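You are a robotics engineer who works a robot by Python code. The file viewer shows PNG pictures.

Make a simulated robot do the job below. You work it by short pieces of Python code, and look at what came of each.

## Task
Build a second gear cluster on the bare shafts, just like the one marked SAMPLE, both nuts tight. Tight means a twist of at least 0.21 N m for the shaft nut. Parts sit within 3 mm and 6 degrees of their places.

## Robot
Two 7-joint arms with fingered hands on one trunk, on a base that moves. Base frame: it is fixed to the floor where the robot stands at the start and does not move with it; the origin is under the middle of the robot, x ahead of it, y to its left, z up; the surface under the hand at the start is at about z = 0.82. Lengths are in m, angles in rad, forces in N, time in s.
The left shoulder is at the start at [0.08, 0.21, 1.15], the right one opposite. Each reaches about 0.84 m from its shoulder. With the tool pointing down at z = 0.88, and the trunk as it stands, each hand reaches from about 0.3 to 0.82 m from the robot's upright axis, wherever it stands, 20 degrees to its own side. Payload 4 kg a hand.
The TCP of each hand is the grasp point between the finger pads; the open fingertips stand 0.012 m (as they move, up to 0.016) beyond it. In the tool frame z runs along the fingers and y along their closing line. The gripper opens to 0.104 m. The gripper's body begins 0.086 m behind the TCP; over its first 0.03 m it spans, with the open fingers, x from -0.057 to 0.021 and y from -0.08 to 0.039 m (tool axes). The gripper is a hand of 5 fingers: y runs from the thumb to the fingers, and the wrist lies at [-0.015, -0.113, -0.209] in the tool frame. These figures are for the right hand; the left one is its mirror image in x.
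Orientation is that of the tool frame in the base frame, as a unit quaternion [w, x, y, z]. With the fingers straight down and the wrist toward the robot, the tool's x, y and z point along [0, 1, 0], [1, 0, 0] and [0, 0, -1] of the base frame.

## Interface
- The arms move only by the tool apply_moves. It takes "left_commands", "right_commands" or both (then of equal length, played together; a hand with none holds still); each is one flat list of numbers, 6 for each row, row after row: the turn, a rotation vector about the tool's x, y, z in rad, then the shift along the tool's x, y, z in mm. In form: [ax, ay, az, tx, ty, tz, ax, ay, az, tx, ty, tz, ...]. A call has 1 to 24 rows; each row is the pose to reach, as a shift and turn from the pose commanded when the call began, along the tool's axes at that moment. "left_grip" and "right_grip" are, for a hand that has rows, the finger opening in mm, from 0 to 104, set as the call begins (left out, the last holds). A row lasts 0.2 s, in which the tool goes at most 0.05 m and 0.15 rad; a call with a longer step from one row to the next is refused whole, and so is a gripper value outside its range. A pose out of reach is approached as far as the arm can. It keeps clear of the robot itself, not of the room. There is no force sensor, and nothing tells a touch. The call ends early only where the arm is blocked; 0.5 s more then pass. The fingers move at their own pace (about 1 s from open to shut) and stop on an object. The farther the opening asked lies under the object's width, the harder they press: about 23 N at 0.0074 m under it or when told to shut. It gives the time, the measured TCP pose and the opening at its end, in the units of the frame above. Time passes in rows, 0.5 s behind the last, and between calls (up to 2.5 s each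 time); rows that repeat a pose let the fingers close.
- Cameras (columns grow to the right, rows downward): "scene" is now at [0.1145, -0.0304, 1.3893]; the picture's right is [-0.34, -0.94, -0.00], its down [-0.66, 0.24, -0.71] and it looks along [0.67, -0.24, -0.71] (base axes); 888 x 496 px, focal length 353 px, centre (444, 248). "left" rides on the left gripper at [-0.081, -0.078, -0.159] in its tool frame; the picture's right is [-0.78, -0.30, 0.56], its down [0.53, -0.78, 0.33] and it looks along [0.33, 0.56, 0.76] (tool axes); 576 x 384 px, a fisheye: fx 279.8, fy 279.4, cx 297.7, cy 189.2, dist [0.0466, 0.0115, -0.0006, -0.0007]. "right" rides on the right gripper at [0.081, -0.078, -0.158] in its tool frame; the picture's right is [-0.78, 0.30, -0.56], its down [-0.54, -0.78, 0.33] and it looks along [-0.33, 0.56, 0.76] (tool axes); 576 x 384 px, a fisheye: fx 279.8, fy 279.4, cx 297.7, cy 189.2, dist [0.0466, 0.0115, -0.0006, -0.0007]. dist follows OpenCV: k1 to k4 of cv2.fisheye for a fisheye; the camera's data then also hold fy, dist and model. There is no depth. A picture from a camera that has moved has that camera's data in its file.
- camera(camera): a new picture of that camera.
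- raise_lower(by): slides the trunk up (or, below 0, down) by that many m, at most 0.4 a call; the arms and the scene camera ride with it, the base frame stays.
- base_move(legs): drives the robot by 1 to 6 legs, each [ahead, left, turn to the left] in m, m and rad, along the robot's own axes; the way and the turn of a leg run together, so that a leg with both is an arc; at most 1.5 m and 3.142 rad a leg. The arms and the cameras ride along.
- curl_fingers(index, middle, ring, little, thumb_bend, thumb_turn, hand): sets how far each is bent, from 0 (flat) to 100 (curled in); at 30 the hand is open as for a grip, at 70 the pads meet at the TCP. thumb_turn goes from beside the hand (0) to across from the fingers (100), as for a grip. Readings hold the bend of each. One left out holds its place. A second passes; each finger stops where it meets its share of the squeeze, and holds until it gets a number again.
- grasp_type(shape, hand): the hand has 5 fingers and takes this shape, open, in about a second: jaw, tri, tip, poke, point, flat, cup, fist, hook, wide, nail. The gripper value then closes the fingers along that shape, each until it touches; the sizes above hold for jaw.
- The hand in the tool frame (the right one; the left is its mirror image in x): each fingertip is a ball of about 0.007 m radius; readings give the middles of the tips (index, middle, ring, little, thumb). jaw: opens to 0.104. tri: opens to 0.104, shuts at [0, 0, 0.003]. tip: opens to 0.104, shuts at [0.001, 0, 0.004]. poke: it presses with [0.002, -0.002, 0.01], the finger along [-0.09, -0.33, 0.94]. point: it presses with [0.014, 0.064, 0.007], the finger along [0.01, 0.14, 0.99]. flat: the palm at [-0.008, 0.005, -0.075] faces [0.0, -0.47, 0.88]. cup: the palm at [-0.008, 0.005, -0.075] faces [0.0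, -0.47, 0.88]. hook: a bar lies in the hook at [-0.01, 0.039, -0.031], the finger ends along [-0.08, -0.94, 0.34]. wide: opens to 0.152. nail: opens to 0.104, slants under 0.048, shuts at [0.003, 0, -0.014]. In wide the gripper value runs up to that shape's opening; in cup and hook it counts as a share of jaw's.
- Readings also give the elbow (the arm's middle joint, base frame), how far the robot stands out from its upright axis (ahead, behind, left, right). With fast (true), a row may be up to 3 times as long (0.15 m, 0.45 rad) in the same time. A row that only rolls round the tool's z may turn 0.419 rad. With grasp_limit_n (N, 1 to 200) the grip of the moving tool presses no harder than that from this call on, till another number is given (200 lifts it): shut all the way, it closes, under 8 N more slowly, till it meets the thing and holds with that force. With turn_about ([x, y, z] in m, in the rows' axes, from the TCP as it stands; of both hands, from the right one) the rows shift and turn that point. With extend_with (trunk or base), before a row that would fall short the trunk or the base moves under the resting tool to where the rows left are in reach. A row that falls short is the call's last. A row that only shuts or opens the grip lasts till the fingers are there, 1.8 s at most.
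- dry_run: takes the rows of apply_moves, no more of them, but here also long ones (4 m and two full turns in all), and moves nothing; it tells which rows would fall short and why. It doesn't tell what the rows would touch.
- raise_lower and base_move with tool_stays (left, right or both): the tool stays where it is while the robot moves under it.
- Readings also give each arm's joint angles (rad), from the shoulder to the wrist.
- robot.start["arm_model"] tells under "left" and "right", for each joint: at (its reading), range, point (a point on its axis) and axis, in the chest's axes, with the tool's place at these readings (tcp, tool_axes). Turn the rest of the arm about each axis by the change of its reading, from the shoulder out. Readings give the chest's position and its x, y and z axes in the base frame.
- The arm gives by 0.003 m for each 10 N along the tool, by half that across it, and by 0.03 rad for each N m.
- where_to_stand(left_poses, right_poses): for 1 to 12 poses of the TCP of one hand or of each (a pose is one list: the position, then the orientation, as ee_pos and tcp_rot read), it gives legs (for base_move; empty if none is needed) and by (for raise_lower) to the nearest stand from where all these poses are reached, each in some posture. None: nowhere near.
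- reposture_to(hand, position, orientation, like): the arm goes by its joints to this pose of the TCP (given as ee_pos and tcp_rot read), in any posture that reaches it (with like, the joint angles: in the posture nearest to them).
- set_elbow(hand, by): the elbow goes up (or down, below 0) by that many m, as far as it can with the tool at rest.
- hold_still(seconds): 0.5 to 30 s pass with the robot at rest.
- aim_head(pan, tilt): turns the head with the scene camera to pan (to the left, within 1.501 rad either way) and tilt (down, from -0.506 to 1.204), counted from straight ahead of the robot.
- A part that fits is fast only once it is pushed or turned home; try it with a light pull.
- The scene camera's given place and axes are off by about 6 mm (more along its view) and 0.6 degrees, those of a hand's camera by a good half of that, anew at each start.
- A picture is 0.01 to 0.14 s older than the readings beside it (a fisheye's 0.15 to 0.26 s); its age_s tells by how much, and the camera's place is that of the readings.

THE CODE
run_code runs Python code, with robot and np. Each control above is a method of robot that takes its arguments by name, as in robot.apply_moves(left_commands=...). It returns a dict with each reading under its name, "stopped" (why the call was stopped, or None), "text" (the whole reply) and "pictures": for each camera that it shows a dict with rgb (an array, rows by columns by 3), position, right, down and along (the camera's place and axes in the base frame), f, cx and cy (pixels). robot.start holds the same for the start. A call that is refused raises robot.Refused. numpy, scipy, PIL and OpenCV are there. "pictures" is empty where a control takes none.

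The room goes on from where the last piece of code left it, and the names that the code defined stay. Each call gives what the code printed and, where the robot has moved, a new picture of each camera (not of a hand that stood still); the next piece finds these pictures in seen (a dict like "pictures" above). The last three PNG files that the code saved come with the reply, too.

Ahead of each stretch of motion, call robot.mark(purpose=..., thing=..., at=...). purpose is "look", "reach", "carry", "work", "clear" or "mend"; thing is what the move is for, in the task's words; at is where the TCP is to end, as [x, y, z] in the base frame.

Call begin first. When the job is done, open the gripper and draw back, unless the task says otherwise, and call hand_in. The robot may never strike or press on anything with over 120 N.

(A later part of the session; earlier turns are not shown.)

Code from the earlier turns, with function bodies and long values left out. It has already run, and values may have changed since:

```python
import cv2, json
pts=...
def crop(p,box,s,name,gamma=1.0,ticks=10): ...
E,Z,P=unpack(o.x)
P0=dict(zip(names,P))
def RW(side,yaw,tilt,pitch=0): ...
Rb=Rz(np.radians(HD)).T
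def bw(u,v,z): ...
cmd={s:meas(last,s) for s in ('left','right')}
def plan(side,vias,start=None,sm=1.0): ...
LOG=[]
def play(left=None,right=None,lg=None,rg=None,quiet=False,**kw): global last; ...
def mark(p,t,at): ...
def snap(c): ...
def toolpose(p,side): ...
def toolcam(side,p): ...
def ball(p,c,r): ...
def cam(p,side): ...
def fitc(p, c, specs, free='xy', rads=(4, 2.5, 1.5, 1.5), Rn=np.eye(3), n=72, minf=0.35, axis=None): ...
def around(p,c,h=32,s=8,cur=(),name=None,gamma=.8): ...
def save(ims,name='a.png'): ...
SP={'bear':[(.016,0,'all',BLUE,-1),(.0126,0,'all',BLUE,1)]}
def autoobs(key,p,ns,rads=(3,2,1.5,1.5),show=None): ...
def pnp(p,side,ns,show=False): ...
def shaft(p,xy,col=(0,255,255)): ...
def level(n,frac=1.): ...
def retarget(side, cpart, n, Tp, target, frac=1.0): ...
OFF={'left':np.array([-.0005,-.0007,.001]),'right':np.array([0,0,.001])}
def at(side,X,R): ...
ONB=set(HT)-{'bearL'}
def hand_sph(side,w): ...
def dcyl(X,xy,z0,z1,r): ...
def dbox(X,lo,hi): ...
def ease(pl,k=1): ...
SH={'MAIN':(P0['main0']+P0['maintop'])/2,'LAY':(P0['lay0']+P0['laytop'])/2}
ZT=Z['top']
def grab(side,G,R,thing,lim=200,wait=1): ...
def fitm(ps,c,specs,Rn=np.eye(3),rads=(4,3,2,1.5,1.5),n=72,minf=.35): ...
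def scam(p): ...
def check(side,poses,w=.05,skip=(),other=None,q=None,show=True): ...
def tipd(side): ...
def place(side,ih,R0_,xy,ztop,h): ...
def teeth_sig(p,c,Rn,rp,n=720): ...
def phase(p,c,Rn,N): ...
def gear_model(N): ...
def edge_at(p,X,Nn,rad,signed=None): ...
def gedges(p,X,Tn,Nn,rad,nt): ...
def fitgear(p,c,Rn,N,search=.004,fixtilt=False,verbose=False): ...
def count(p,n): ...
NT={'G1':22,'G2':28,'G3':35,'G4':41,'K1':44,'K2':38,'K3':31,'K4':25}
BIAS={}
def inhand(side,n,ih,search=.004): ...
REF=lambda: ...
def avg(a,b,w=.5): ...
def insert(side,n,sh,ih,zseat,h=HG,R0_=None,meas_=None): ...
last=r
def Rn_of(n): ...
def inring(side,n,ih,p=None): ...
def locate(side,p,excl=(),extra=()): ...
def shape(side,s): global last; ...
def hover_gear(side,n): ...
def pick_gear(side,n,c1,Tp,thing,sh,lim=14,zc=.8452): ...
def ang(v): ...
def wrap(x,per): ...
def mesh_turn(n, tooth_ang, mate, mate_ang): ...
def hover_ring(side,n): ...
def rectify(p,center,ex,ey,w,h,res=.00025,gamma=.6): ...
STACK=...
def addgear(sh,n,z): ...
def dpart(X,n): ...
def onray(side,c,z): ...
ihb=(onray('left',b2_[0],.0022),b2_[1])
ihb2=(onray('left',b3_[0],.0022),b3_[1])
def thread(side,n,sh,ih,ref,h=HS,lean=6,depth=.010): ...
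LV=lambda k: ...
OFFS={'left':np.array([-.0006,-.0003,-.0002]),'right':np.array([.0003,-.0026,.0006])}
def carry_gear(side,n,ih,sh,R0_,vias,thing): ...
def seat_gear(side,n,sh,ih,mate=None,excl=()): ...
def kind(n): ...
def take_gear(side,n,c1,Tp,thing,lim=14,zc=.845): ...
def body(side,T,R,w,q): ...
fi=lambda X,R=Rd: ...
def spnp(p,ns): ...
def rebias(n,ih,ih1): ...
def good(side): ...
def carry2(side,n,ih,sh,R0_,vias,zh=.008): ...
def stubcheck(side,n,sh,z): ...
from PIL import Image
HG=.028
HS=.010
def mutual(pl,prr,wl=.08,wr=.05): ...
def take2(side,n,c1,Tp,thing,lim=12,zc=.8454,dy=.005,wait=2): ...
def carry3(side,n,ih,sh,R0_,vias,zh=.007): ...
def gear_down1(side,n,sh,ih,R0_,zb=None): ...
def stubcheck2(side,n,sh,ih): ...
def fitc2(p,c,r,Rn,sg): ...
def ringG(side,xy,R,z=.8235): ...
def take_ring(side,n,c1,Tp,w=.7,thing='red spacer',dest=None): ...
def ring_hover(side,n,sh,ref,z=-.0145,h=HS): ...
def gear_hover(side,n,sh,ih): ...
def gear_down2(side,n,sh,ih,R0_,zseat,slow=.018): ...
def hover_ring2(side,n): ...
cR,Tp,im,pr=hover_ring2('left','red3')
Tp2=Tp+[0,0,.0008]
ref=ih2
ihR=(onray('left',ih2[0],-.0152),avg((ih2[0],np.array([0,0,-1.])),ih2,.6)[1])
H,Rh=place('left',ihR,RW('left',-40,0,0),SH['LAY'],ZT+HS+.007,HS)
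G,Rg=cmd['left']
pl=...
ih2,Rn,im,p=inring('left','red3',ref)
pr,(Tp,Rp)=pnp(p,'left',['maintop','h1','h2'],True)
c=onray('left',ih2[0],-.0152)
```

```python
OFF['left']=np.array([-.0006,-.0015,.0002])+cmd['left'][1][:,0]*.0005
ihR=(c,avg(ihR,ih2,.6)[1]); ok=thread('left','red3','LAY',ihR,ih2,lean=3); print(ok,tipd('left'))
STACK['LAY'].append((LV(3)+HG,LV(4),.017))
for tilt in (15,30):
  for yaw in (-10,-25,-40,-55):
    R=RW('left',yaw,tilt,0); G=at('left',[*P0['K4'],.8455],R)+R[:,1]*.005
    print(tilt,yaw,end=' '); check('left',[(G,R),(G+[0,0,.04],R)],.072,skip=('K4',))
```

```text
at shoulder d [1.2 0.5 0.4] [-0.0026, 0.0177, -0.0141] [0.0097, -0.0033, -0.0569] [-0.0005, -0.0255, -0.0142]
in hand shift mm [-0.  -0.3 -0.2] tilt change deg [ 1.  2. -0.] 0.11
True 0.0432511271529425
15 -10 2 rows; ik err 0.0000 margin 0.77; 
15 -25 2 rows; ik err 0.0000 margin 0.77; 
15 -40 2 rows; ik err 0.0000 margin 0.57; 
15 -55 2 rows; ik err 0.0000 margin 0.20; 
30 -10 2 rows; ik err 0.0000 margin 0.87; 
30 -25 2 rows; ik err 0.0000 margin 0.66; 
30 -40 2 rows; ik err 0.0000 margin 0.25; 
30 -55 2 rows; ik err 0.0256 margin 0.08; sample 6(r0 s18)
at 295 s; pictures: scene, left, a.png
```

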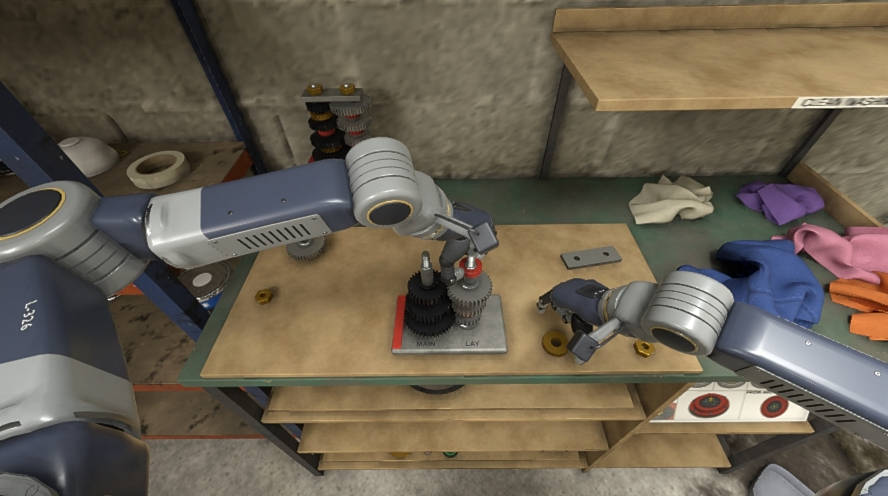

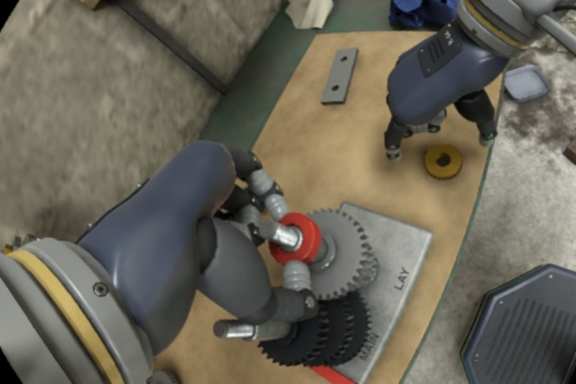

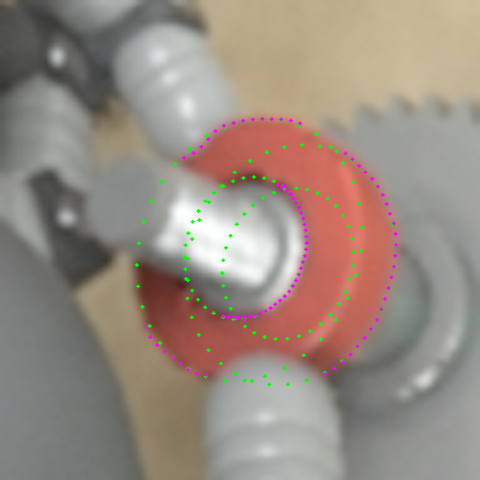

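```python
cB,TpB,im,pr=hover_ring2('right','brassR'); save([im]); print(BIAS['brassR'])
T,R=cmd['left']; OFF['left']=np.array([0,-.0008,0.0003])
RK=RW('left',-20,30,0); GK=at('left',[*P0['K4'],.8455],RK)+RK[:,1]*.004
pll=plan('left',[(T+[0,0,.055],R,.03),(T+bw(.08,0,.06),RW('left',-33,10,0),.04),(GK+bw(-.02,0,.10),RK,.042),(GK+[0,0,.046],RK,.026),(GK+[0,0,.034],RK,.008)],sm=1.5)
check('left',pll,.1); check('left',pll,.07)
print(np.round(np.array([Rb@t for t,_ in pll]),3))
# right hand at MAIN against the waiting left hand
Rh=RW('right',25,0,-1); check('right',[(at('right',[*SH['MAIN'],z],Rh),Rh) for z in (1.06,.995)],.04,other=pll[-1])
print(ihb,ihb2)
```

```text
in hand shift mm [ 1.3 -1.1 -3.1] tilt change deg [-1.6  1.3  0. ] 0.12
brassR off map mm [ 0.4 -0.7  0. ] off [ 1.9 -2.   0.5]
(array([ 0.0013, -0.0011, -0.0031]), array([-0.0286,  0.0219,  0.0008]))
13 rows; ik err 0.0000 margin 0.49; LAY 4(r0 s8), MAIN 20(r3 s4)
13 rows; ik err 0.0000 margin 0.49; LAY 4(r0 s8), LAYstack 20(r0 s4), K4 21(r12 s4)
[[0.605 0.036 0.995]
 [0.605 0.036 1.02 ]
 [0.62  0.036 1.039]
 [0.654 0.036 1.043]
 [0.689 0.034 1.036]
 [0.718 0.029 1.012]
 [0.745 0.023 0.985]
 [0.772 0.017 0.957]
 [0.788 0.014 0.932]
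 [0.796 0.014 0.91 ]
 [0.801 0.014 0.893]
 [0.802 0.014 0.885]
 [0.802 0.014 0.882]]
2 rows; ik err 0.0000 margin 0.47; MAIN 1(r1 s8), LAY 22(r1 s12), MAINstack 25(r1 s4)
(array([-0.0022,  0.0027,  0.0022]), array([-0.0379,  0.0242, -0.999 ])) (array([-0.0026,  0.0024,  0.0022]), array([-0.065 ,  0.0337, -0.9973]))
at 295 s; pictures: a.png
```

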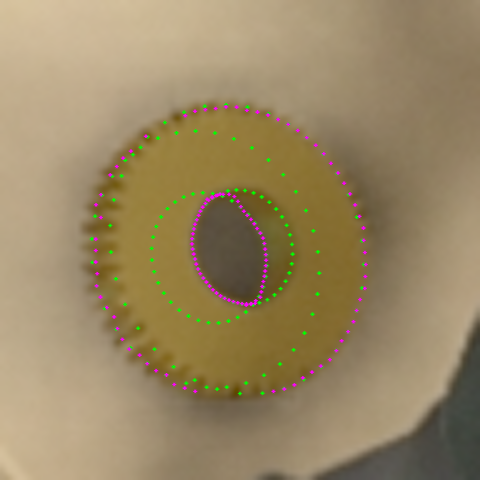

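```python
off=cmd['right'][0]-TpB; OFF['right']=np.r_[off[:2]*.8+OFF['right'][:2]*.2,.0006]
RB=cmd['right'][1]; GB=at('right',[*cB[:2],.8383],RB)+RB[:,1]*.002
prr=plan('right',[(GB+[0,0,.008],RB,.012),(GB,RB,.005)]); prr=[cmd['right']]*(len(pll)+2-len(prr))+prr
mark('clear','red spacer',cmd['left'][0]); shape('left','tip')
mark('reach','brass ring',GB)
play(left=ease(pll,2),right=prr,lg=72,rg=62)
r=play(right=[cmd['right']]*3,rg=0,grasp_limit_n=6); print(tipd('right'),good('right'))
ih0=(RB.T@(cB-GB+OFF['right']),RB.T@[0,0,1.]); print(ih0)
ih1,Rn,im,p=inring('right','brassR',ih0); s=snap('scene'); save([im,crop(s,(380,220,520,360),4,None,gamma=.7)]); print(ih1)
```

```text
left t 299.5 pos [ 0.7613 -0.2504  0.881 ] d_mm [-1.4 -1.6 -1.1] drot [ 0.05 -0.18  0.24] grip 0.0716 
  tips [-0.0001, 0.042, 0.004] [-0.0012, -0.0425, 0.0034] q [0.199, 1.264, -1.328, 0.873, 1.478, -0.789, 0.342] elbow(b) [0.504  0.3571 1.0555] chest z 1.1487  
right t 299.5 pos [ 0.4946 -0.2936  0.8449] d_mm [-0.8  1.3  2.9] drot [ 0.03 -0.05  0.26] grip 0.0609 
  tips [0.0001, 0.0381, 0.0041] [0.0005, -0.039, 0.003] q [1.312, 1.243, -1.852, 2.133, 0.81, -0.93, 0.559] elbow(b) [ 0.2842 -0.4204  1.0596] chest z 1.1487  
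right t 301.8 pos [ 0.4935 -0.2945  0.8437] d_mm [-1.9  0.4  1.7] drot [-0.06  0.19  0.1 ] grip 0.0369 
  tips [0.0018, 0.0164, 0.0034] [-0.0003, -0.0356, 0.003] q [1.311, 1.244, -1.85, 2.133, 0.815, -0.935, 0.559] elbow(b) [ 0.2855 -0.4235  1.0591] chest z 1.1486  
0.05204392375676531 True
(array([ 0.0005, -0.0033,  0.0014]), array([ 0.    ,  0.0175, -0.9998]))
in hand shift mm [-0.8 -4.5  3.8] tilt change deg [ -1.8 -16.5   2.2] 0.23
(array([-0.0003, -0.0078,  0.0052]), array([-0.0319, -0.2709, -0.9621]))
at 302 s; pictures: scene, right, left, a.png
```

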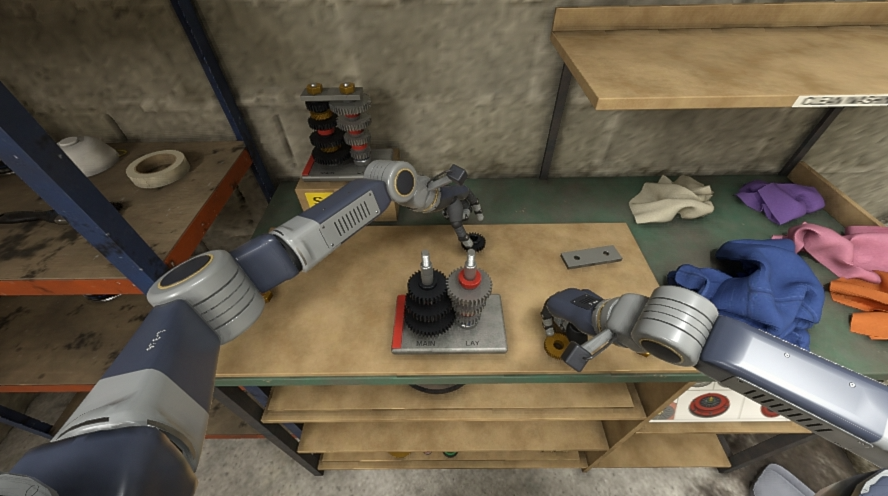

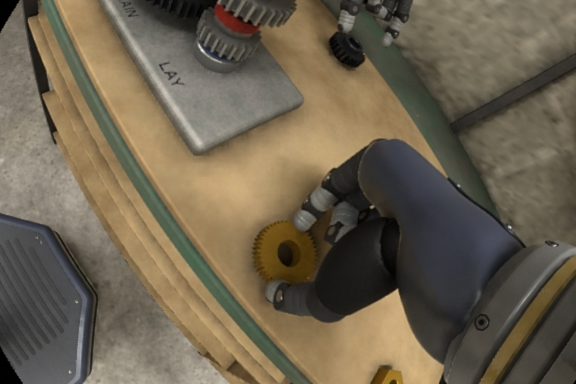

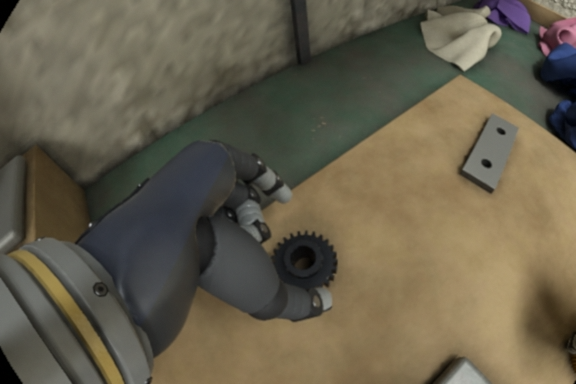

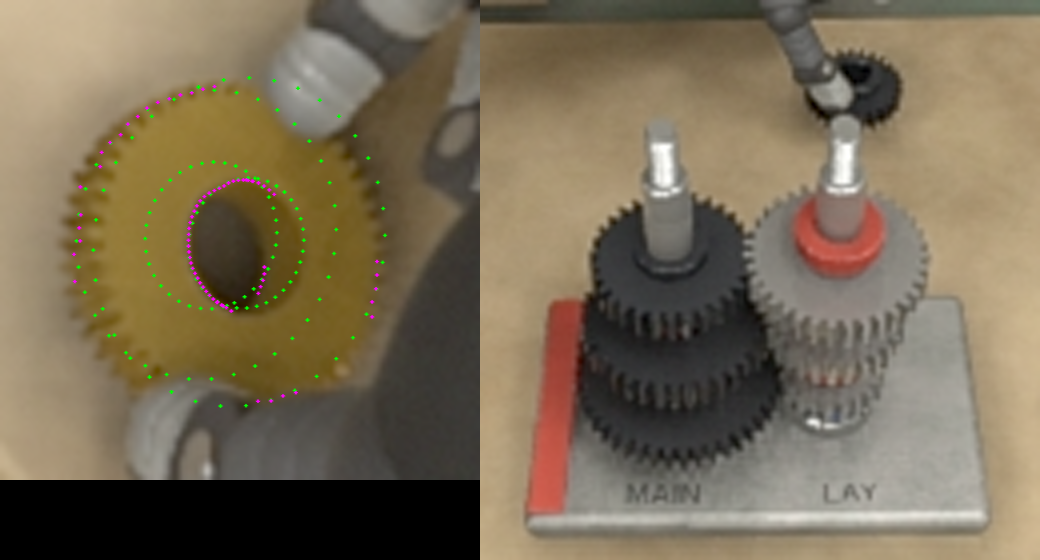

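```python
for r_ in LOG:
    if r_['left_shape']=='tip' and .025<r_['left_grip_width']<.045: print(r_['t'],r_['left_ee_pos'],r_['left_grip_width'],r_['left_fingertips'][0],r_['left_fingertips'][4])
ih0b=(ih0[0]+[0,-.006,.001],ih0[1])
ih1,Rn,im,p=inring('right','brassR',ih0b); print(ih1)
tc=toolcam('right',p); ft=np.array(last['right_fingertips'])
save([im,around(tc,ih1[0],60,6,[(tc,ball(tc,ft[0],.007)),(tc,ball(tc,ft[4],.007))],gamma=.6)])
pL=snap('left'); s=snap('scene'); crop(s,(525,305,595,375),10,'b.png',gamma=.6);
```

```text
13.6 [0.7374, 0.1637, 0.8455] 0.0438 [0.0002, 0.0266, 0.0034] [-0.0014, -0.0328, 0.003]
20.3 [0.7349, 0.1615, 0.8451] 0.0285 [-0.0002, 0.023, 0.0044] [-0.0008, -0.0221, 0.0033]
24.2 [0.601, -0.0965, 1.0483] 0.0283 [-0.0037, 0.0235, 0.0038] [-0.0035, -0.0217, 0.0022]
25.6 [0.6001, -0.0945, 1.0167] 0.0283 [-0.0037, 0.0235, 0.0038] [-0.0035, -0.0217, 0.0022]
26.8 [0.6014, -0.0944, 1.0017] 0.0284 [-0.0037, 0.0235, 0.0038] [-0.0033, -0.0218, 0.003]
28.7 [0.601, -0.0939, 0.8622] 0.0289 [-0.0037, 0.0235, 0.0038] [-0.0047, -0.0221, 0.0028]
163.3 [0.7622, -0.0037, 0.844] 0.0403 [-0.0002, 0.0297, 0.004] [0.0001, -0.0232, 0.0022]
164.8 [0.7612, -0.0028, 0.8743] 0.0388 [0.0001, 0.0277, 0.0038] [0.0001, -0.0232, 0.0022]
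167.5 [0.5973, -0.0959, 1.048] 0.0388 [0.0001, 0.0277, 0.0038] [0.0001, -0.0232, 0.0022]
169.0 [0.5985, -0.095, 1.002] 0.0383 [0.0003, 0.0268, 0.0039] [-0.0009, -0.0241, 0.0029]
in hand shift mm [ 0.7 -0.4  0.1] tilt change deg [-0.   0.2  0. ] 0.19
(array([ 0.0012, -0.0097,  0.0025]), array([-0.0008,  0.0215, -0.9998]))
at 302 s; pictures: a.png, b.png
```

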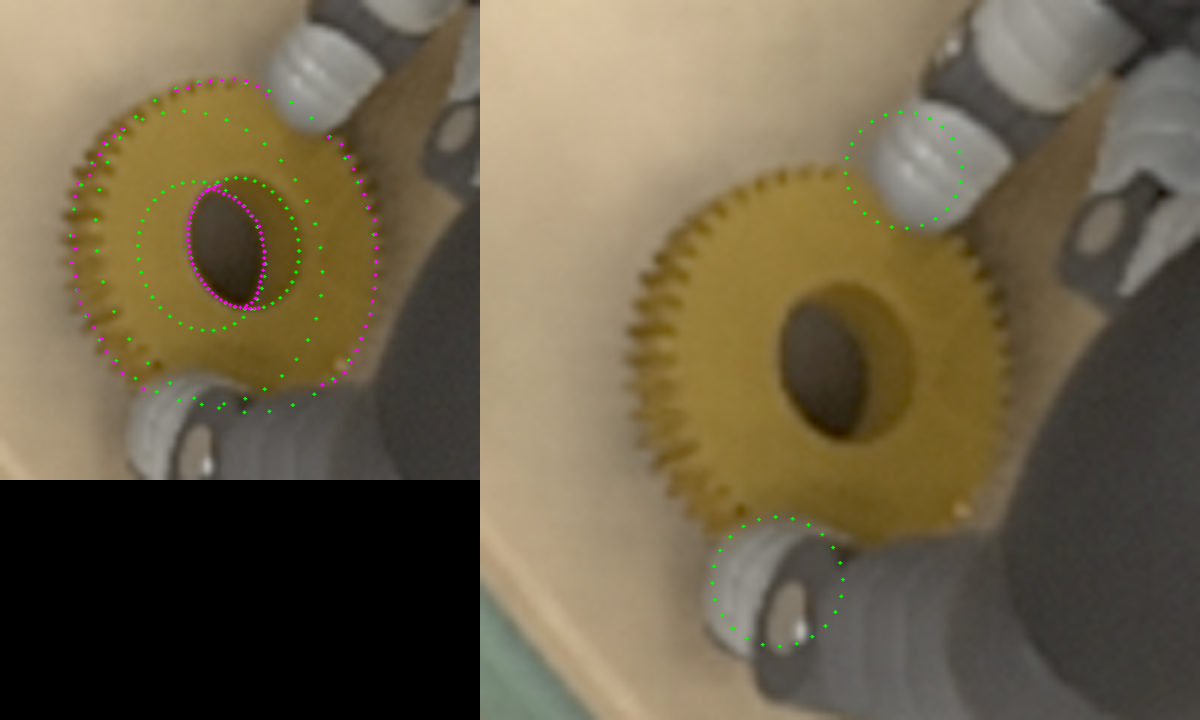

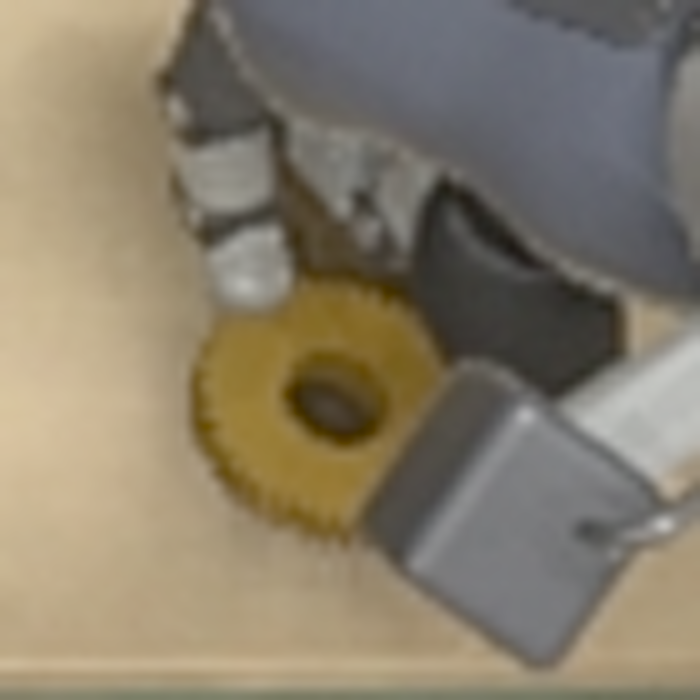

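```python
ONB.discard('brassR'); mark('carry','brass ring',[*SH['MAIN'],1.0])
G=cmd['right'][0]
play(right=ease(plan('right',[(G+[0,0,.032],None,.008)]))); print(tipd('right'),good('right'))
ih2,Rn,im,p=inring('right','brassR',ih1); print(ih2); save([im])
```

```text
right t 303.3 pos [ 0.4933 -0.2937  0.8744] d_mm [-2.1  1.2  0.4] drot [-0.05 -0.14  0.1 ] grip 0.0351 
  tips [0.0, 0.0175, 0.0044] [-0.0002, -0.0342, 0.0029] q [1.297, 1.319, -1.761, 2.175, 0.913, -0.977, 0.574] elbow(b) [ 0.2891 -0.4286  1.0791] chest z 1.1486  
0.051722142260351135 True
in hand shift mm [ 0.8  0.9 -0.5] tilt change deg [-0.2  0.2  0. ] 0.18
(array([ 0.002 , -0.0088,  0.002 ]), array([-0.004 ,  0.0243, -0.9997]))
at 303 s; pictures: scene, right, a.png
```

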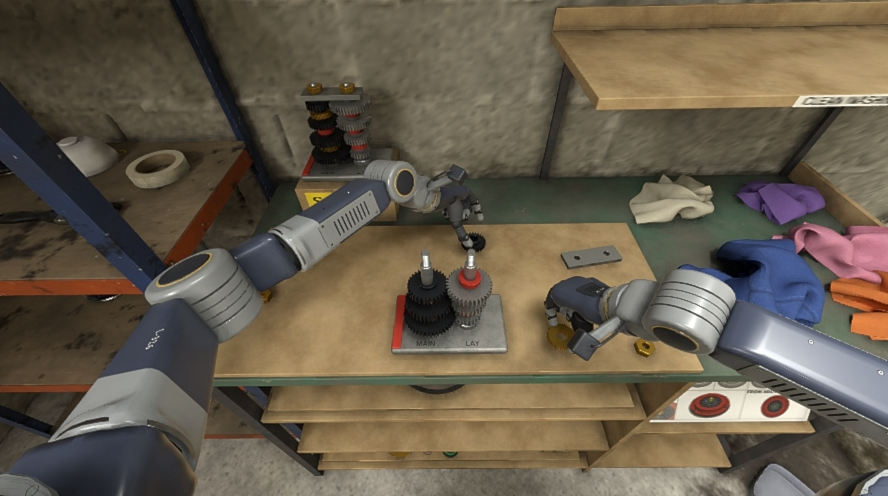

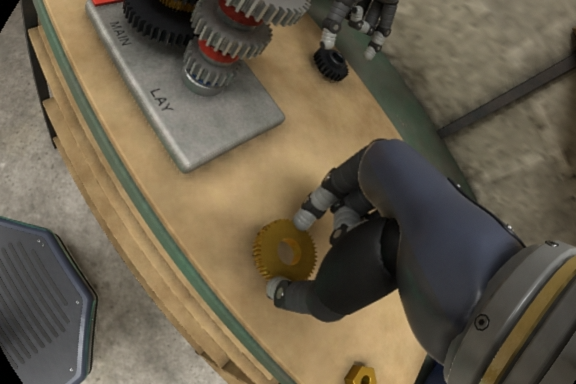

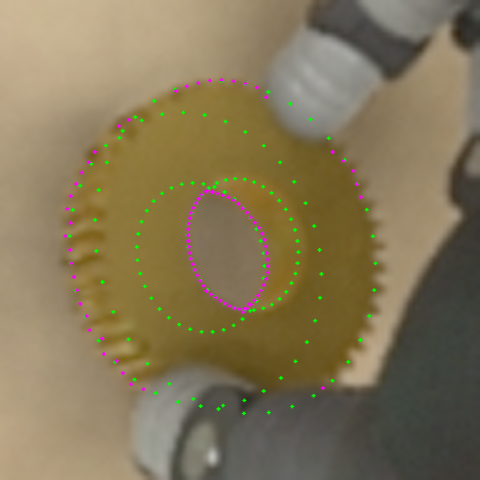

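```python
ref=ih2; ihB=(onray('right',ih2[0],.0028),ih2[1]); print(ihB)
OFF['right']=np.array([.0012,-.0027,.0006])
H,Rh=place('right',ihB,RW('right',25,0,-1),SH['MAIN'],ZT+HS+.007,HS); G,Rg=cmd['right']
pl=plan('right',[(np.r_[G[:2]+(H-G)[:2]*.2,1.02],Rg,.04),(H+(G-H)*[.5,.5,0]+[0,0,.024],Rh,.036),(H+(G-H)*[.12,.12,0]+[0,0,.022],Rh,.034),(H+[0,0,.012],Rh,.022),(H,Rh,.009)],sm=1.5)
check('right',pl,.038); print(np.round(np.array([Rb@t for t,_ in pl]),3)[4:]); play(right=ease(pl,2))
ih2,Rn,im,p=inring('right','brassR',ref); print(ih2,tipd('right'))
pr,(Tp,Rp)=pnp(p,'right',['laytop','h1','h2'],True); print('off',cmd['right'][0]-Tp)
c=onray('right',ih2[0],.0028); print('bottom off axis',Tp+Rp@(c-ih2[1]*HS)-np.r_[SH['MAIN'],ZT])
save([im,around(pr,[*SH['MAIN'],ZT],48,5,shaft(pr,SH['MAIN'])[:2]+shaft(pr,SH['LAY'])[:2],gamma=.6),around(pr,[*P0['laytop'],ZT-.012],24,10,shaft(pr,P0['laytop'])[:2])])
```

```text
(array([ 0.0016, -0.0085,  0.0028]), array([-0.004 ,  0.0243, -0.9997]))
13 rows; ik err 0.0000 margin 0.34; MAIN 10(r12 s4)
[[ 0.576 -0.061  1.027]
 [ 0.581 -0.035  1.049]
 [ 0.587 -0.006  1.067]
 [ 0.594  0.025  1.071]
 [ 0.6    0.058  1.07 ]
 [ 0.606  0.085  1.066]
 [ 0.609  0.1    1.058]
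 [ 0.61   0.103  1.051]
 [ 0.61   0.103  1.048]]
right t 306.4 pos [ 0.6074 -0.0996  1.0475] d_mm [-2.4  2.6 -0.1] drot [-0.   -0.06  0.26] grip 0.035 
  tips [0.0, 0.0175, 0.0044] [-0.0002, -0.0342, 0.0029] q [0.34, 1.798, -1.351, 1.787, 1.255, -1.395, 1.059] elbow(b) [ 0.4979 -0.2535  1.2129] chest z 1.1504  
in hand shift mm [ 2.9 -2.4 -6.4] tilt change deg [-0.6 -1.4 -0. ] 0.18
(array([ 0.0049, -0.0112, -0.0045]), array([-0.0152, -0.0001, -0.9999])) 0.051722142260351135
pnp [-0.0028 -0.001  -0.0002 -0.0004  0.0016 -0.0014] [-0.2 -0.1  0.   0.8  0.4 -0.3]
off [ 0.0019 -0.0041  0.0014]
bottom off axis [-0.0001  0.0013  0.0062]
at 306 s; pictures: scene, right, a.png
```

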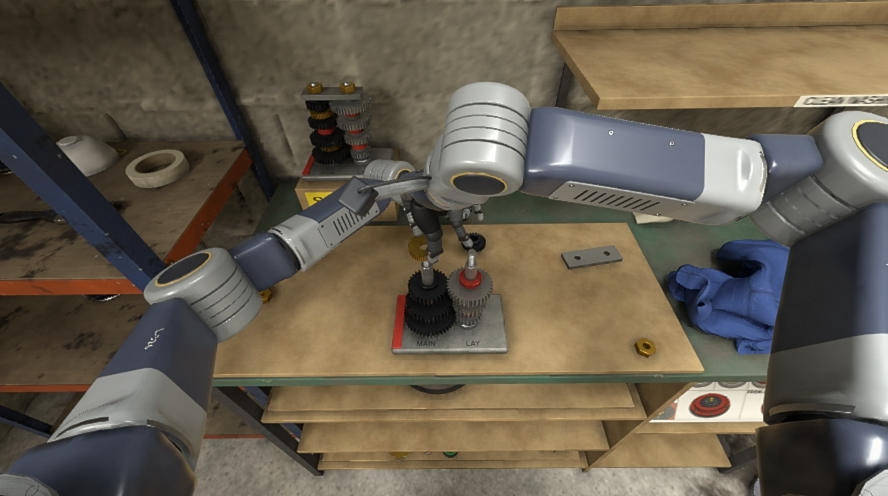

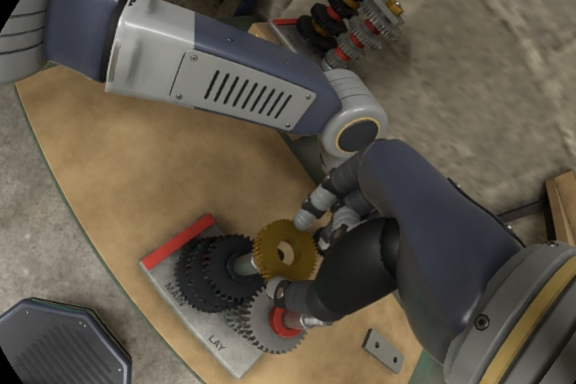

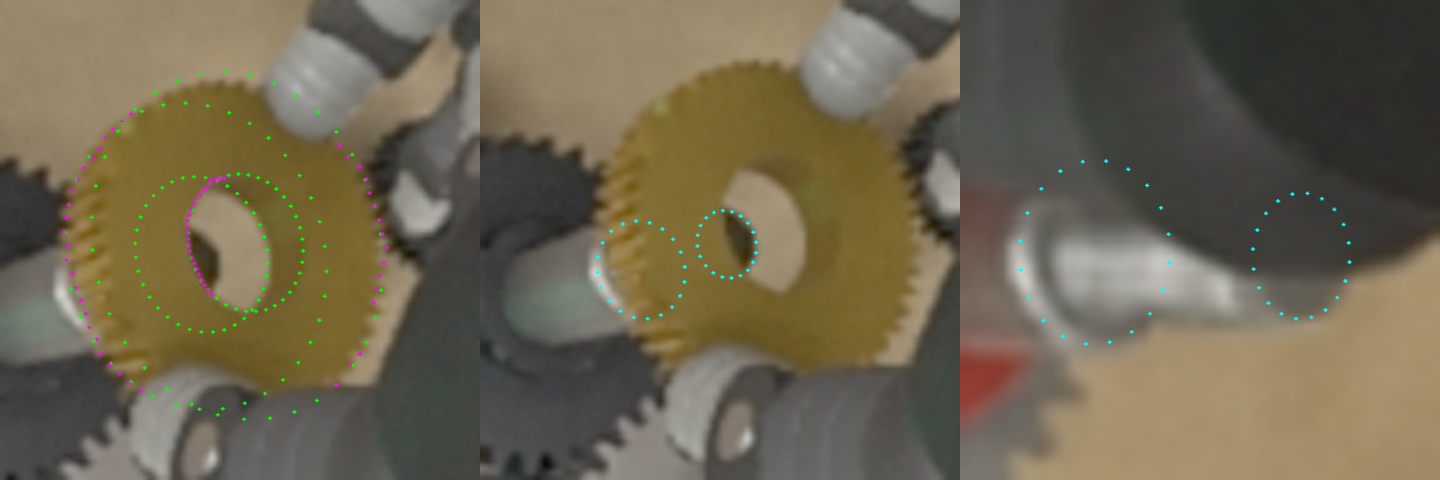

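```python
OFF['right']=np.array([.0017,-.0037,.001])
ok=thread('right','brassR','MAIN',ihB,ref,lean=0,depth=.014); print(ok,tipd('right'))
cK,TpK=None,None
p=snap('left'); Image.fromarray(p['rgb']).resize((1152,768)).save('b.png')
```

```text
at shoulder d [-1.7  2.3 -0.6] [0.0, 0.0175, 0.0044] [-0.0083, -0.002, -0.059] [-0.0009, -0.0347, 0.0027]
in hand shift mm [ 1.1 -1.8 -0.6] tilt change deg [-13.    5.2   1.9] 0.15
False 0.05223542859018198
at 308 s; pictures: scene, right, a.png, b.png
```

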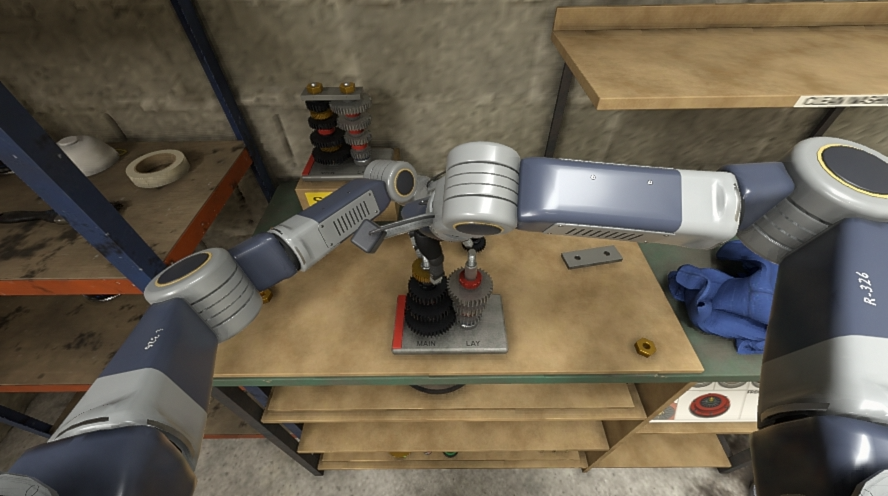

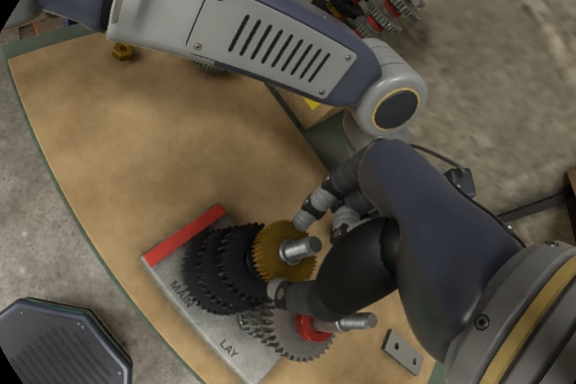

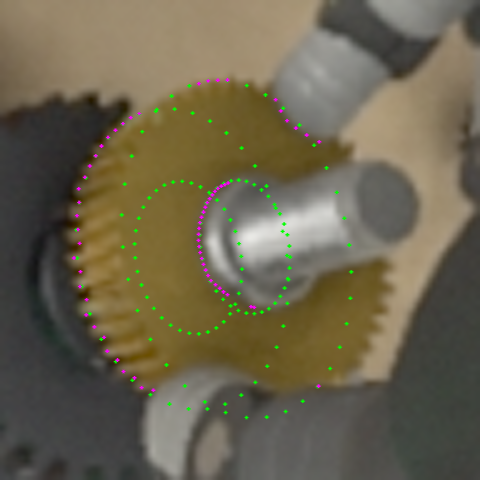

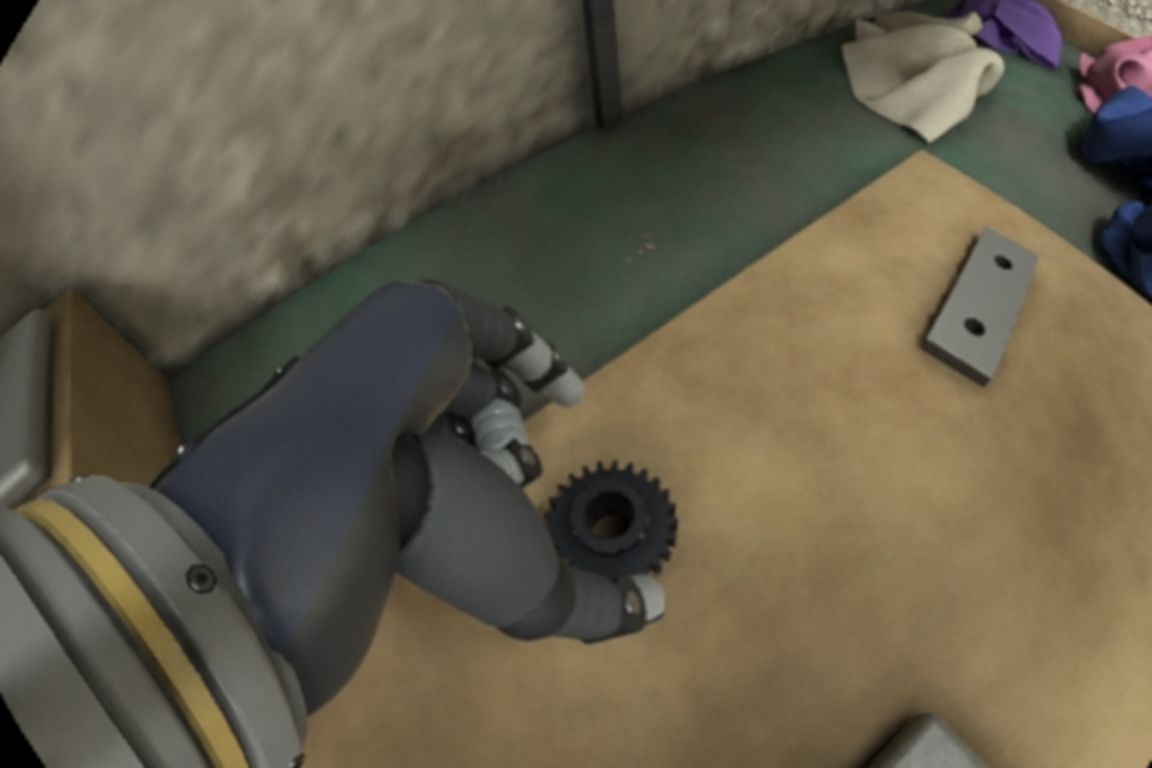

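```python
STACK['MAIN'].append((LV(3)+HG,LV(4),.023))
def hover_gear2(side,n,refs=()):
    p=snap(side)
    if refs: pr,(Tp,Rp)=pnp(p,side,list(refs),True)
    else: pr=cam(p,side); Tp,Rp=toolpose(p,side)
    c0=np.r_[P0[n],Z['hub']]; print('off',np.round((cmd[side][0]-Tp)*1000,1))
    c1,Rn,q,cur=fitgear(pr,c0,np.eye(3),NT[n],fixtilt=True); d=pr['position']-c1; c1=c1+d*(Z['hub']-c1[2])/d[2]
    c,Rn,q,cur=fitgear(pr,c1,np.eye(3),NT[n],search=0); print(n,'off map mm',np.round((c1-c0)*1000,1),'bias',np.round((c-c1)*1000,1),np.round(np.degrees(Rn[:2,2]),1),q)
    BIAS[n]=(Rp.T@(c-c1),Rp.T@(Rn[:,2]-[0,0,1])); save([around(pr,c,int(NT[n]*1.3+14),440//int(2*(NT[n]*1.3+14)),cur)])
    return c1,Tp,pr
cK,TpK,prL=hover_gear2('left','K4',('h1','h2'))
BC=np.r_[(P0['h1']+P0['h2'])/2,Z['br']]; bx=np.r_[P0['h2']-P0['h1'],0]; print(np.linalg.norm(bx),np.linalg.norm(SH['MAIN']-SH['LAY'])); bx/=np.linalg.norm(bx); by=np.cross([0,0,1],bx)
pR=cam(snap('right'),'right'); s=scam(snap('scene')) if callable(scam) else None
ims=[rectify(pp,BC,bx,by,.16,.07,res=.0002) for pp in (prL,pR,s)]
for a in ims:
    for x_ in (-.0575,-.033,0,.033,.0575): cv2.line(a,(int((x_+.08)/.0002),0),(int((x_+.08)/.0002),25),(0,255,0),1)
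    for y_ in (-.019,0,.019): cv2.line(a,(0,int((.035-y_)/.0002)),(25,int((.035-y_)/.0002)),(0,255,0),1)
Image.fromarray(np.vstack(ims)).save('b.png'); print(Rb@BC,Rb@bx,Rb@np.r_[SH['LAY']-SH['MAIN'],0])
```

```text
pnp [ 0.0007  0.0011 -0.001  -0.0003  0.0003 -0.0004] [ 1.   0.4 -0.3 -0.4]
off [ 1.1 -0.4  0.5]
K4 off map mm [-0.7 -1.1  0. ] bias [-0.4  0.2  1.6] [-0.1 -1.7] (0.17, 0.34, 0.7)
0.06585434717066185 0.06614849203144428
[ 0.7575 -0.2342  0.8414] [ 0.2122 -0.9772  0.    ] [ 0.0003 -0.0661  0.    ]
at 308 s; pictures: a.png, b.png
```

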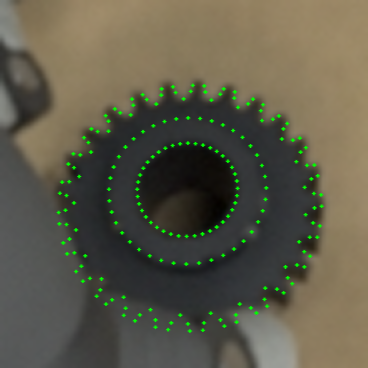

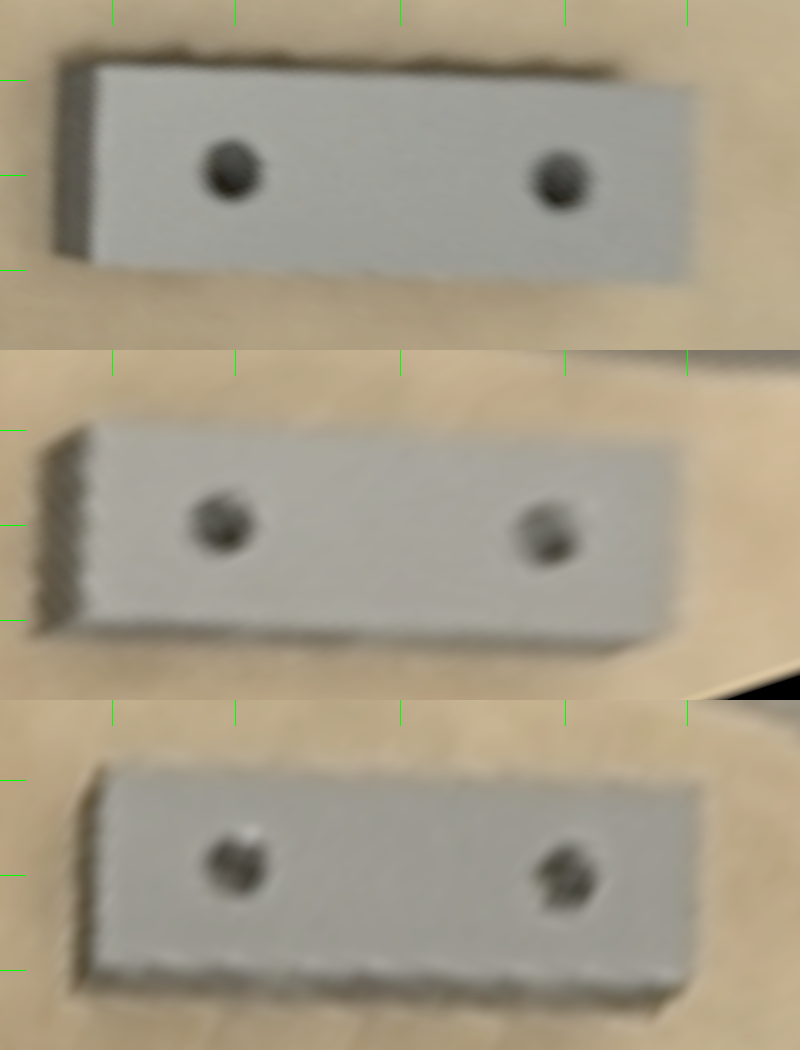

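```python
off=cmd['left'][0]-TpK; OFF['left']=np.r_[off[:2],.0004]
RK=cmd['left'][1]; GK=at('left',[*cK[:2],.8454],RK)+RK[:,1]*.004; ih0=(RK.T@(cK-GK+OFF['left']),RK.T@[0,0,1.])
T,R=cmd['right']; OFF['right']=np.array([.0018,-.0025,.001])
RBr=RW('right',10.6,0,0); Wr=(at('right',[*BC[:2],.885],RBr),RBr)
prr=[cmd['right']]*2+plan('right',[(T+[0,0,.062],R,.03),(bw(.62,-.02,1.06),RW('right',20,0,0),.04),(bw(.70,-.17,.97),RBr,.044),(Wr[0]+[0,0,.018],RBr,.035),(Wr[0],RBr,.012)],sm=1.5)
pll=plan('left',[(GK+[0,0,.008],RK,.016),(GK,RK,.007)]); pll=[cmd['left']]*(len(prr)-len(pll))+pll
check('right',prr,.066); mutual(pll,prr,.07,.066)
mark('clear','brass ring',Wr[0])
play(left=pll,right=prr,rg=64)
mark('reach','fourth black gear',GK)
r=play(left=[cmd['left']]*2,lg=0,grasp_limit_n=11); print(tipd('left'),good('left'))
ih1,Rn,im,_=inhand('left','K4',ih0); s=snap('scene'); save([im,crop(s,(380,220,520,360),4,None,gamma=.7)])
```

```text
18 rows; ik err 0.0000 margin 0.40; MAIN 5(r0 s8), MAINstack 16(r0 s4)
mutual min mm 31 at row 3
left t 313.6 pos [ 0.7644 -0.2498  0.848 ] d_mm [ 1.3 -0.3 -0.1] drot [ 0.2  -0.23  0.23] grip 0.0716 
  tips [-0.0001, 0.042, 0.004] [-0.0012, -0.0425, 0.0034] q [0.183, 1.215, -1.339, 0.82, 1.496, -0.738, 0.278] elbow(b) [0.4973 0.3516 1.0435] chest z 1.1492  
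right t 313.6 pos [ 0.64   -0.4713  0.8879] d_mm [-2.2  1.  -1.1] drot [0.34 0.14 0.22] grip 0.0642 
  tips [0.0001, 0.0386, 0.0035] [-0.0001, -0.0397, 0.0031] q [0.99, 1.36, -1.489, 1.363, 1.222, -0.972, 0.211] elbow(b) [ 0.3725 -0.3951  1.0853] chest z 1.1492  
left t 316.1 pos [ 0.7642 -0.2499  0.8481] d_mm [ 1.1 -0.4 -0. ] drot [ 0.15 -0.13  0.22] grip 0.0378 
  tips [0.0006, 0.0195, 0.0042] [0.0006, -0.0364, 0.0027] q [0.183, 1.215, -1.339, 0.82, 1.496, -0.738, 0.278] elbow(b) [0.4963 0.3506 1.0389] chest z 1.1492  
0.05592012160215677 False
in hand shift mm [ 0.1 -1.5  1.9] tilt change deg [ 0.1 -1.  -0.1] (0.19, 0.31, 0.72)
at 316 s; pictures: scene, right, left, a.png
```

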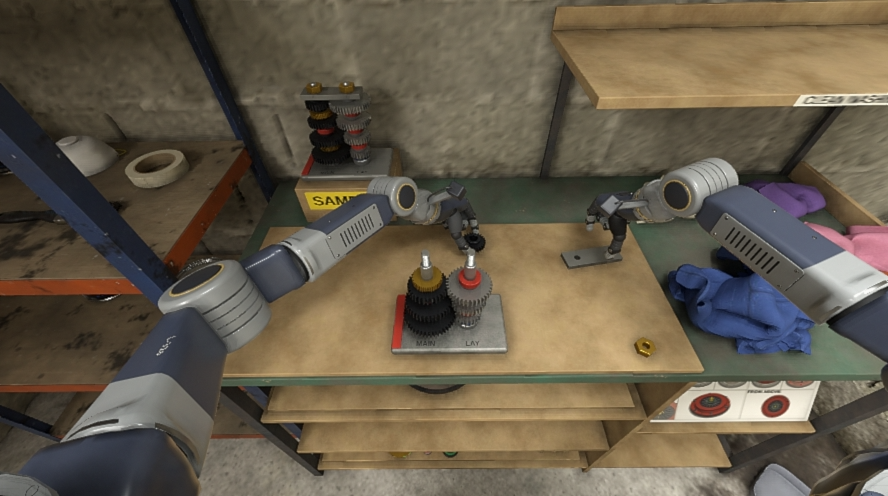

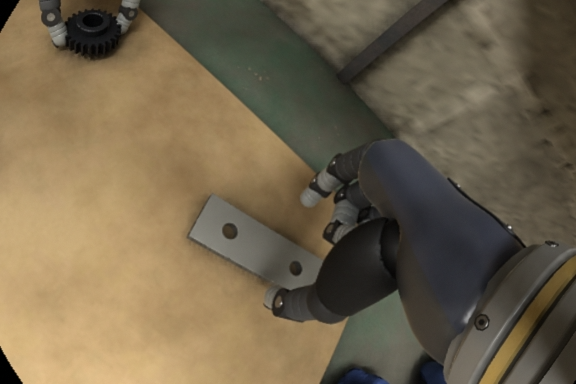

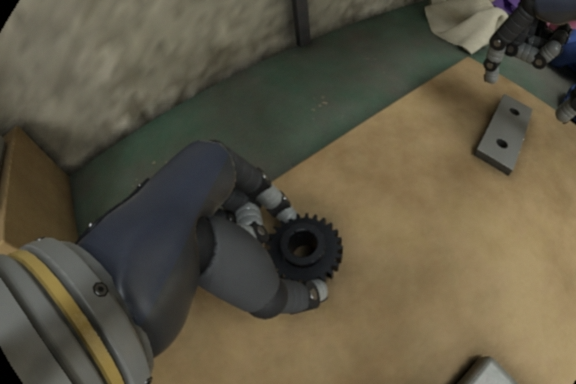

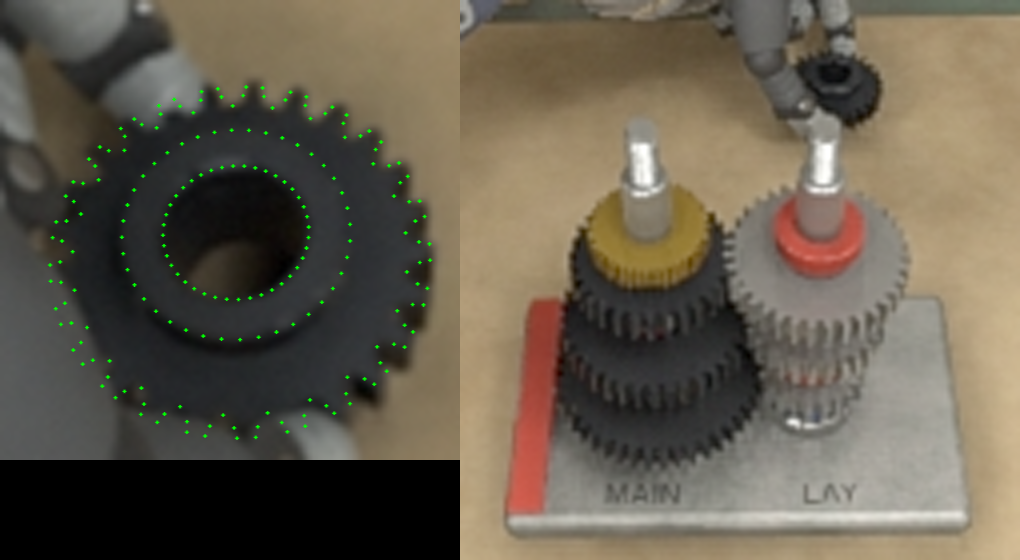

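```python
ih=rebias('K4',ih0,ih1); ih=(avg(ih0,ih1,.7)[0],ih[1]); ONB.discard('K4')
mark('carry','fourth black gear',[*SH['MAIN'],.99])
G=cmd['left'][0]
play(left=ease(plan('left',[(G+[0,0,.008],None,.008),(G+[0,0,.032],None,.014)])))
ih2,Rn,im,p=inhand('left','K4',ih); save([im]); print(good('left'),tipd('left'))
for yaw in (-20,-30,-45):
    H,R=place('left',ih2,RW('left',yaw,30,0),SH['MAIN'],LV(4)+HG,HG); print(yaw,end=' '); check('left',[(H+[0,0,.06],R),(H+[0,0,.03],R),(H,R)],.05)
```

```text
left t 317.5 pos [ 0.7648 -0.2506  0.8806] d_mm [ 1.7 -1.1  0.5] drot [ 0.15 -0.13  0.22] grip 0.0373 
  tips [0.0006, 0.0195, 0.0042] [0.0019, -0.0372, 0.003] q [0.202, 1.276, -1.349, 0.871, 1.501, -0.78, 0.342] elbow(b) [0.5035 0.3581 1.0568] chest z 1.1489  
in hand shift mm [-0.3 -0.6  1. ] tilt change deg [-1.9  0.3  1.2] (0.17, 0.36, 0.74)
False 0.056727594696056
-20 3 rows; ik err 0.0000 margin 0.66; MAINstack 8(r2 s4), MAIN 8(r1 s4)
-30 3 rows; ik err 0.0000 margin 0.71; MAINstack 8(r2 s4), MAIN 8(r1 s4)
-45 3 rows; ik err 0.0000 margin 0.74; MAINstack 8(r2 s4), MAIN 8(r1 s4)
at 318 s; pictures: scene, left, a.png
```

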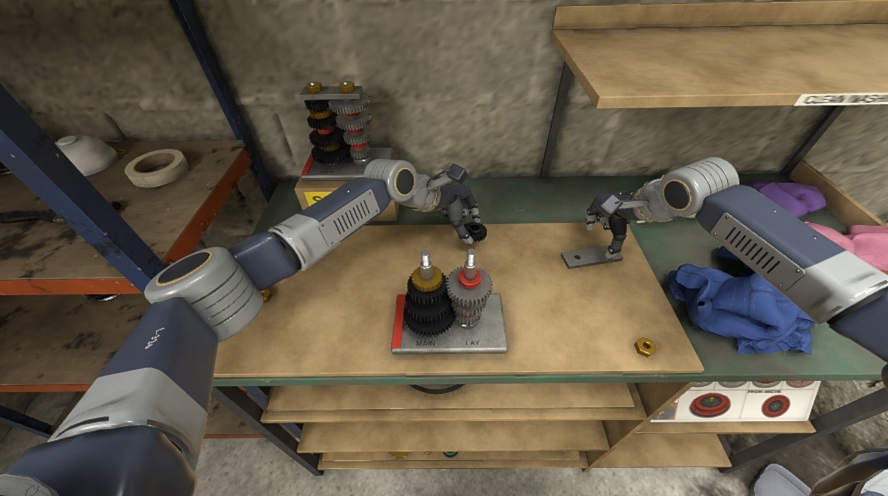

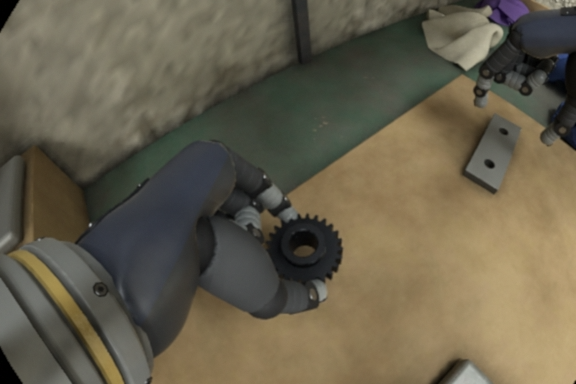

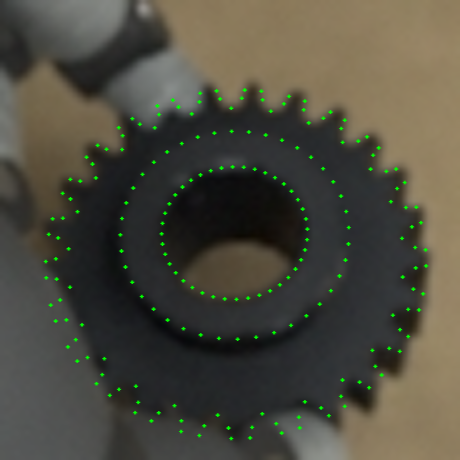

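```python
ih=avg(ih,ih2,.7); OFFS['left']=np.array([.0003,-.0012,-.0003])
pl=carry3('left','K4',ih,'MAIN',RW('left',-30,30,0),lambda G,Rg,H,R:[(np.r_[G[:2]+(H-G)[:2]*.5,1.02],Rg,.042),(H+(G-H)*[.25,.25,0]+[0,0,.018],R,.035)])
print(np.round(np.array([Rb@t for t,_ in pl]),3)[3:]); play(left=pl)
ih2,Rn,off,e=gear_hover('left','K4','MAIN',ih)
```

```text
12 rows; ik err 0.0000 margin 0.68; MAIN 18(r11 s4)
[[0.733 0.045 0.98 ]
 [0.711 0.055 1.01 ]
 [0.69  0.064 1.036]
 [0.668 0.074 1.058]
 [0.647 0.083 1.068]
 [0.625 0.093 1.067]
 [0.61  0.1   1.063]
 [0.607 0.101 1.056]
 [0.607 0.101 1.053]
 [0.607 0.101 1.053]
 [0.607 0.101 1.053]]
left t 320.4 pos [ 0.6068 -0.1017  1.0527] d_mm [-0.1  1.7 -0.1] drot [ 0.02 -0.02  0.17] grip 0.0374 
  tips [0.0006, 0.0195, 0.0042] [0.0, -0.0369, 0.0035] q [0.784, 1.463, -1.183, 1.777, 1.67, -1.155, 0.625] elbow(b) [0.4233 0.5036 1.1082] chest z 1.1472  
in hand shift mm [-1.1 -0.3 -0.3] tilt change deg [-1.4  0.8  0.9] (0.2, 0.38, 0.69)
['laytop'] pnp [ 0.0005  0.0012 -0.0002 -0.0004  0.0002  0.0001] [0. 0.]
off [ 0.  -1.5  0.6] rot [0.02 0.05 0.02]
bottom off axis [-0.0001  0.0009  0.0069] False 0.05640753495766324
at 320 s; pictures: scene, left, b.png
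```

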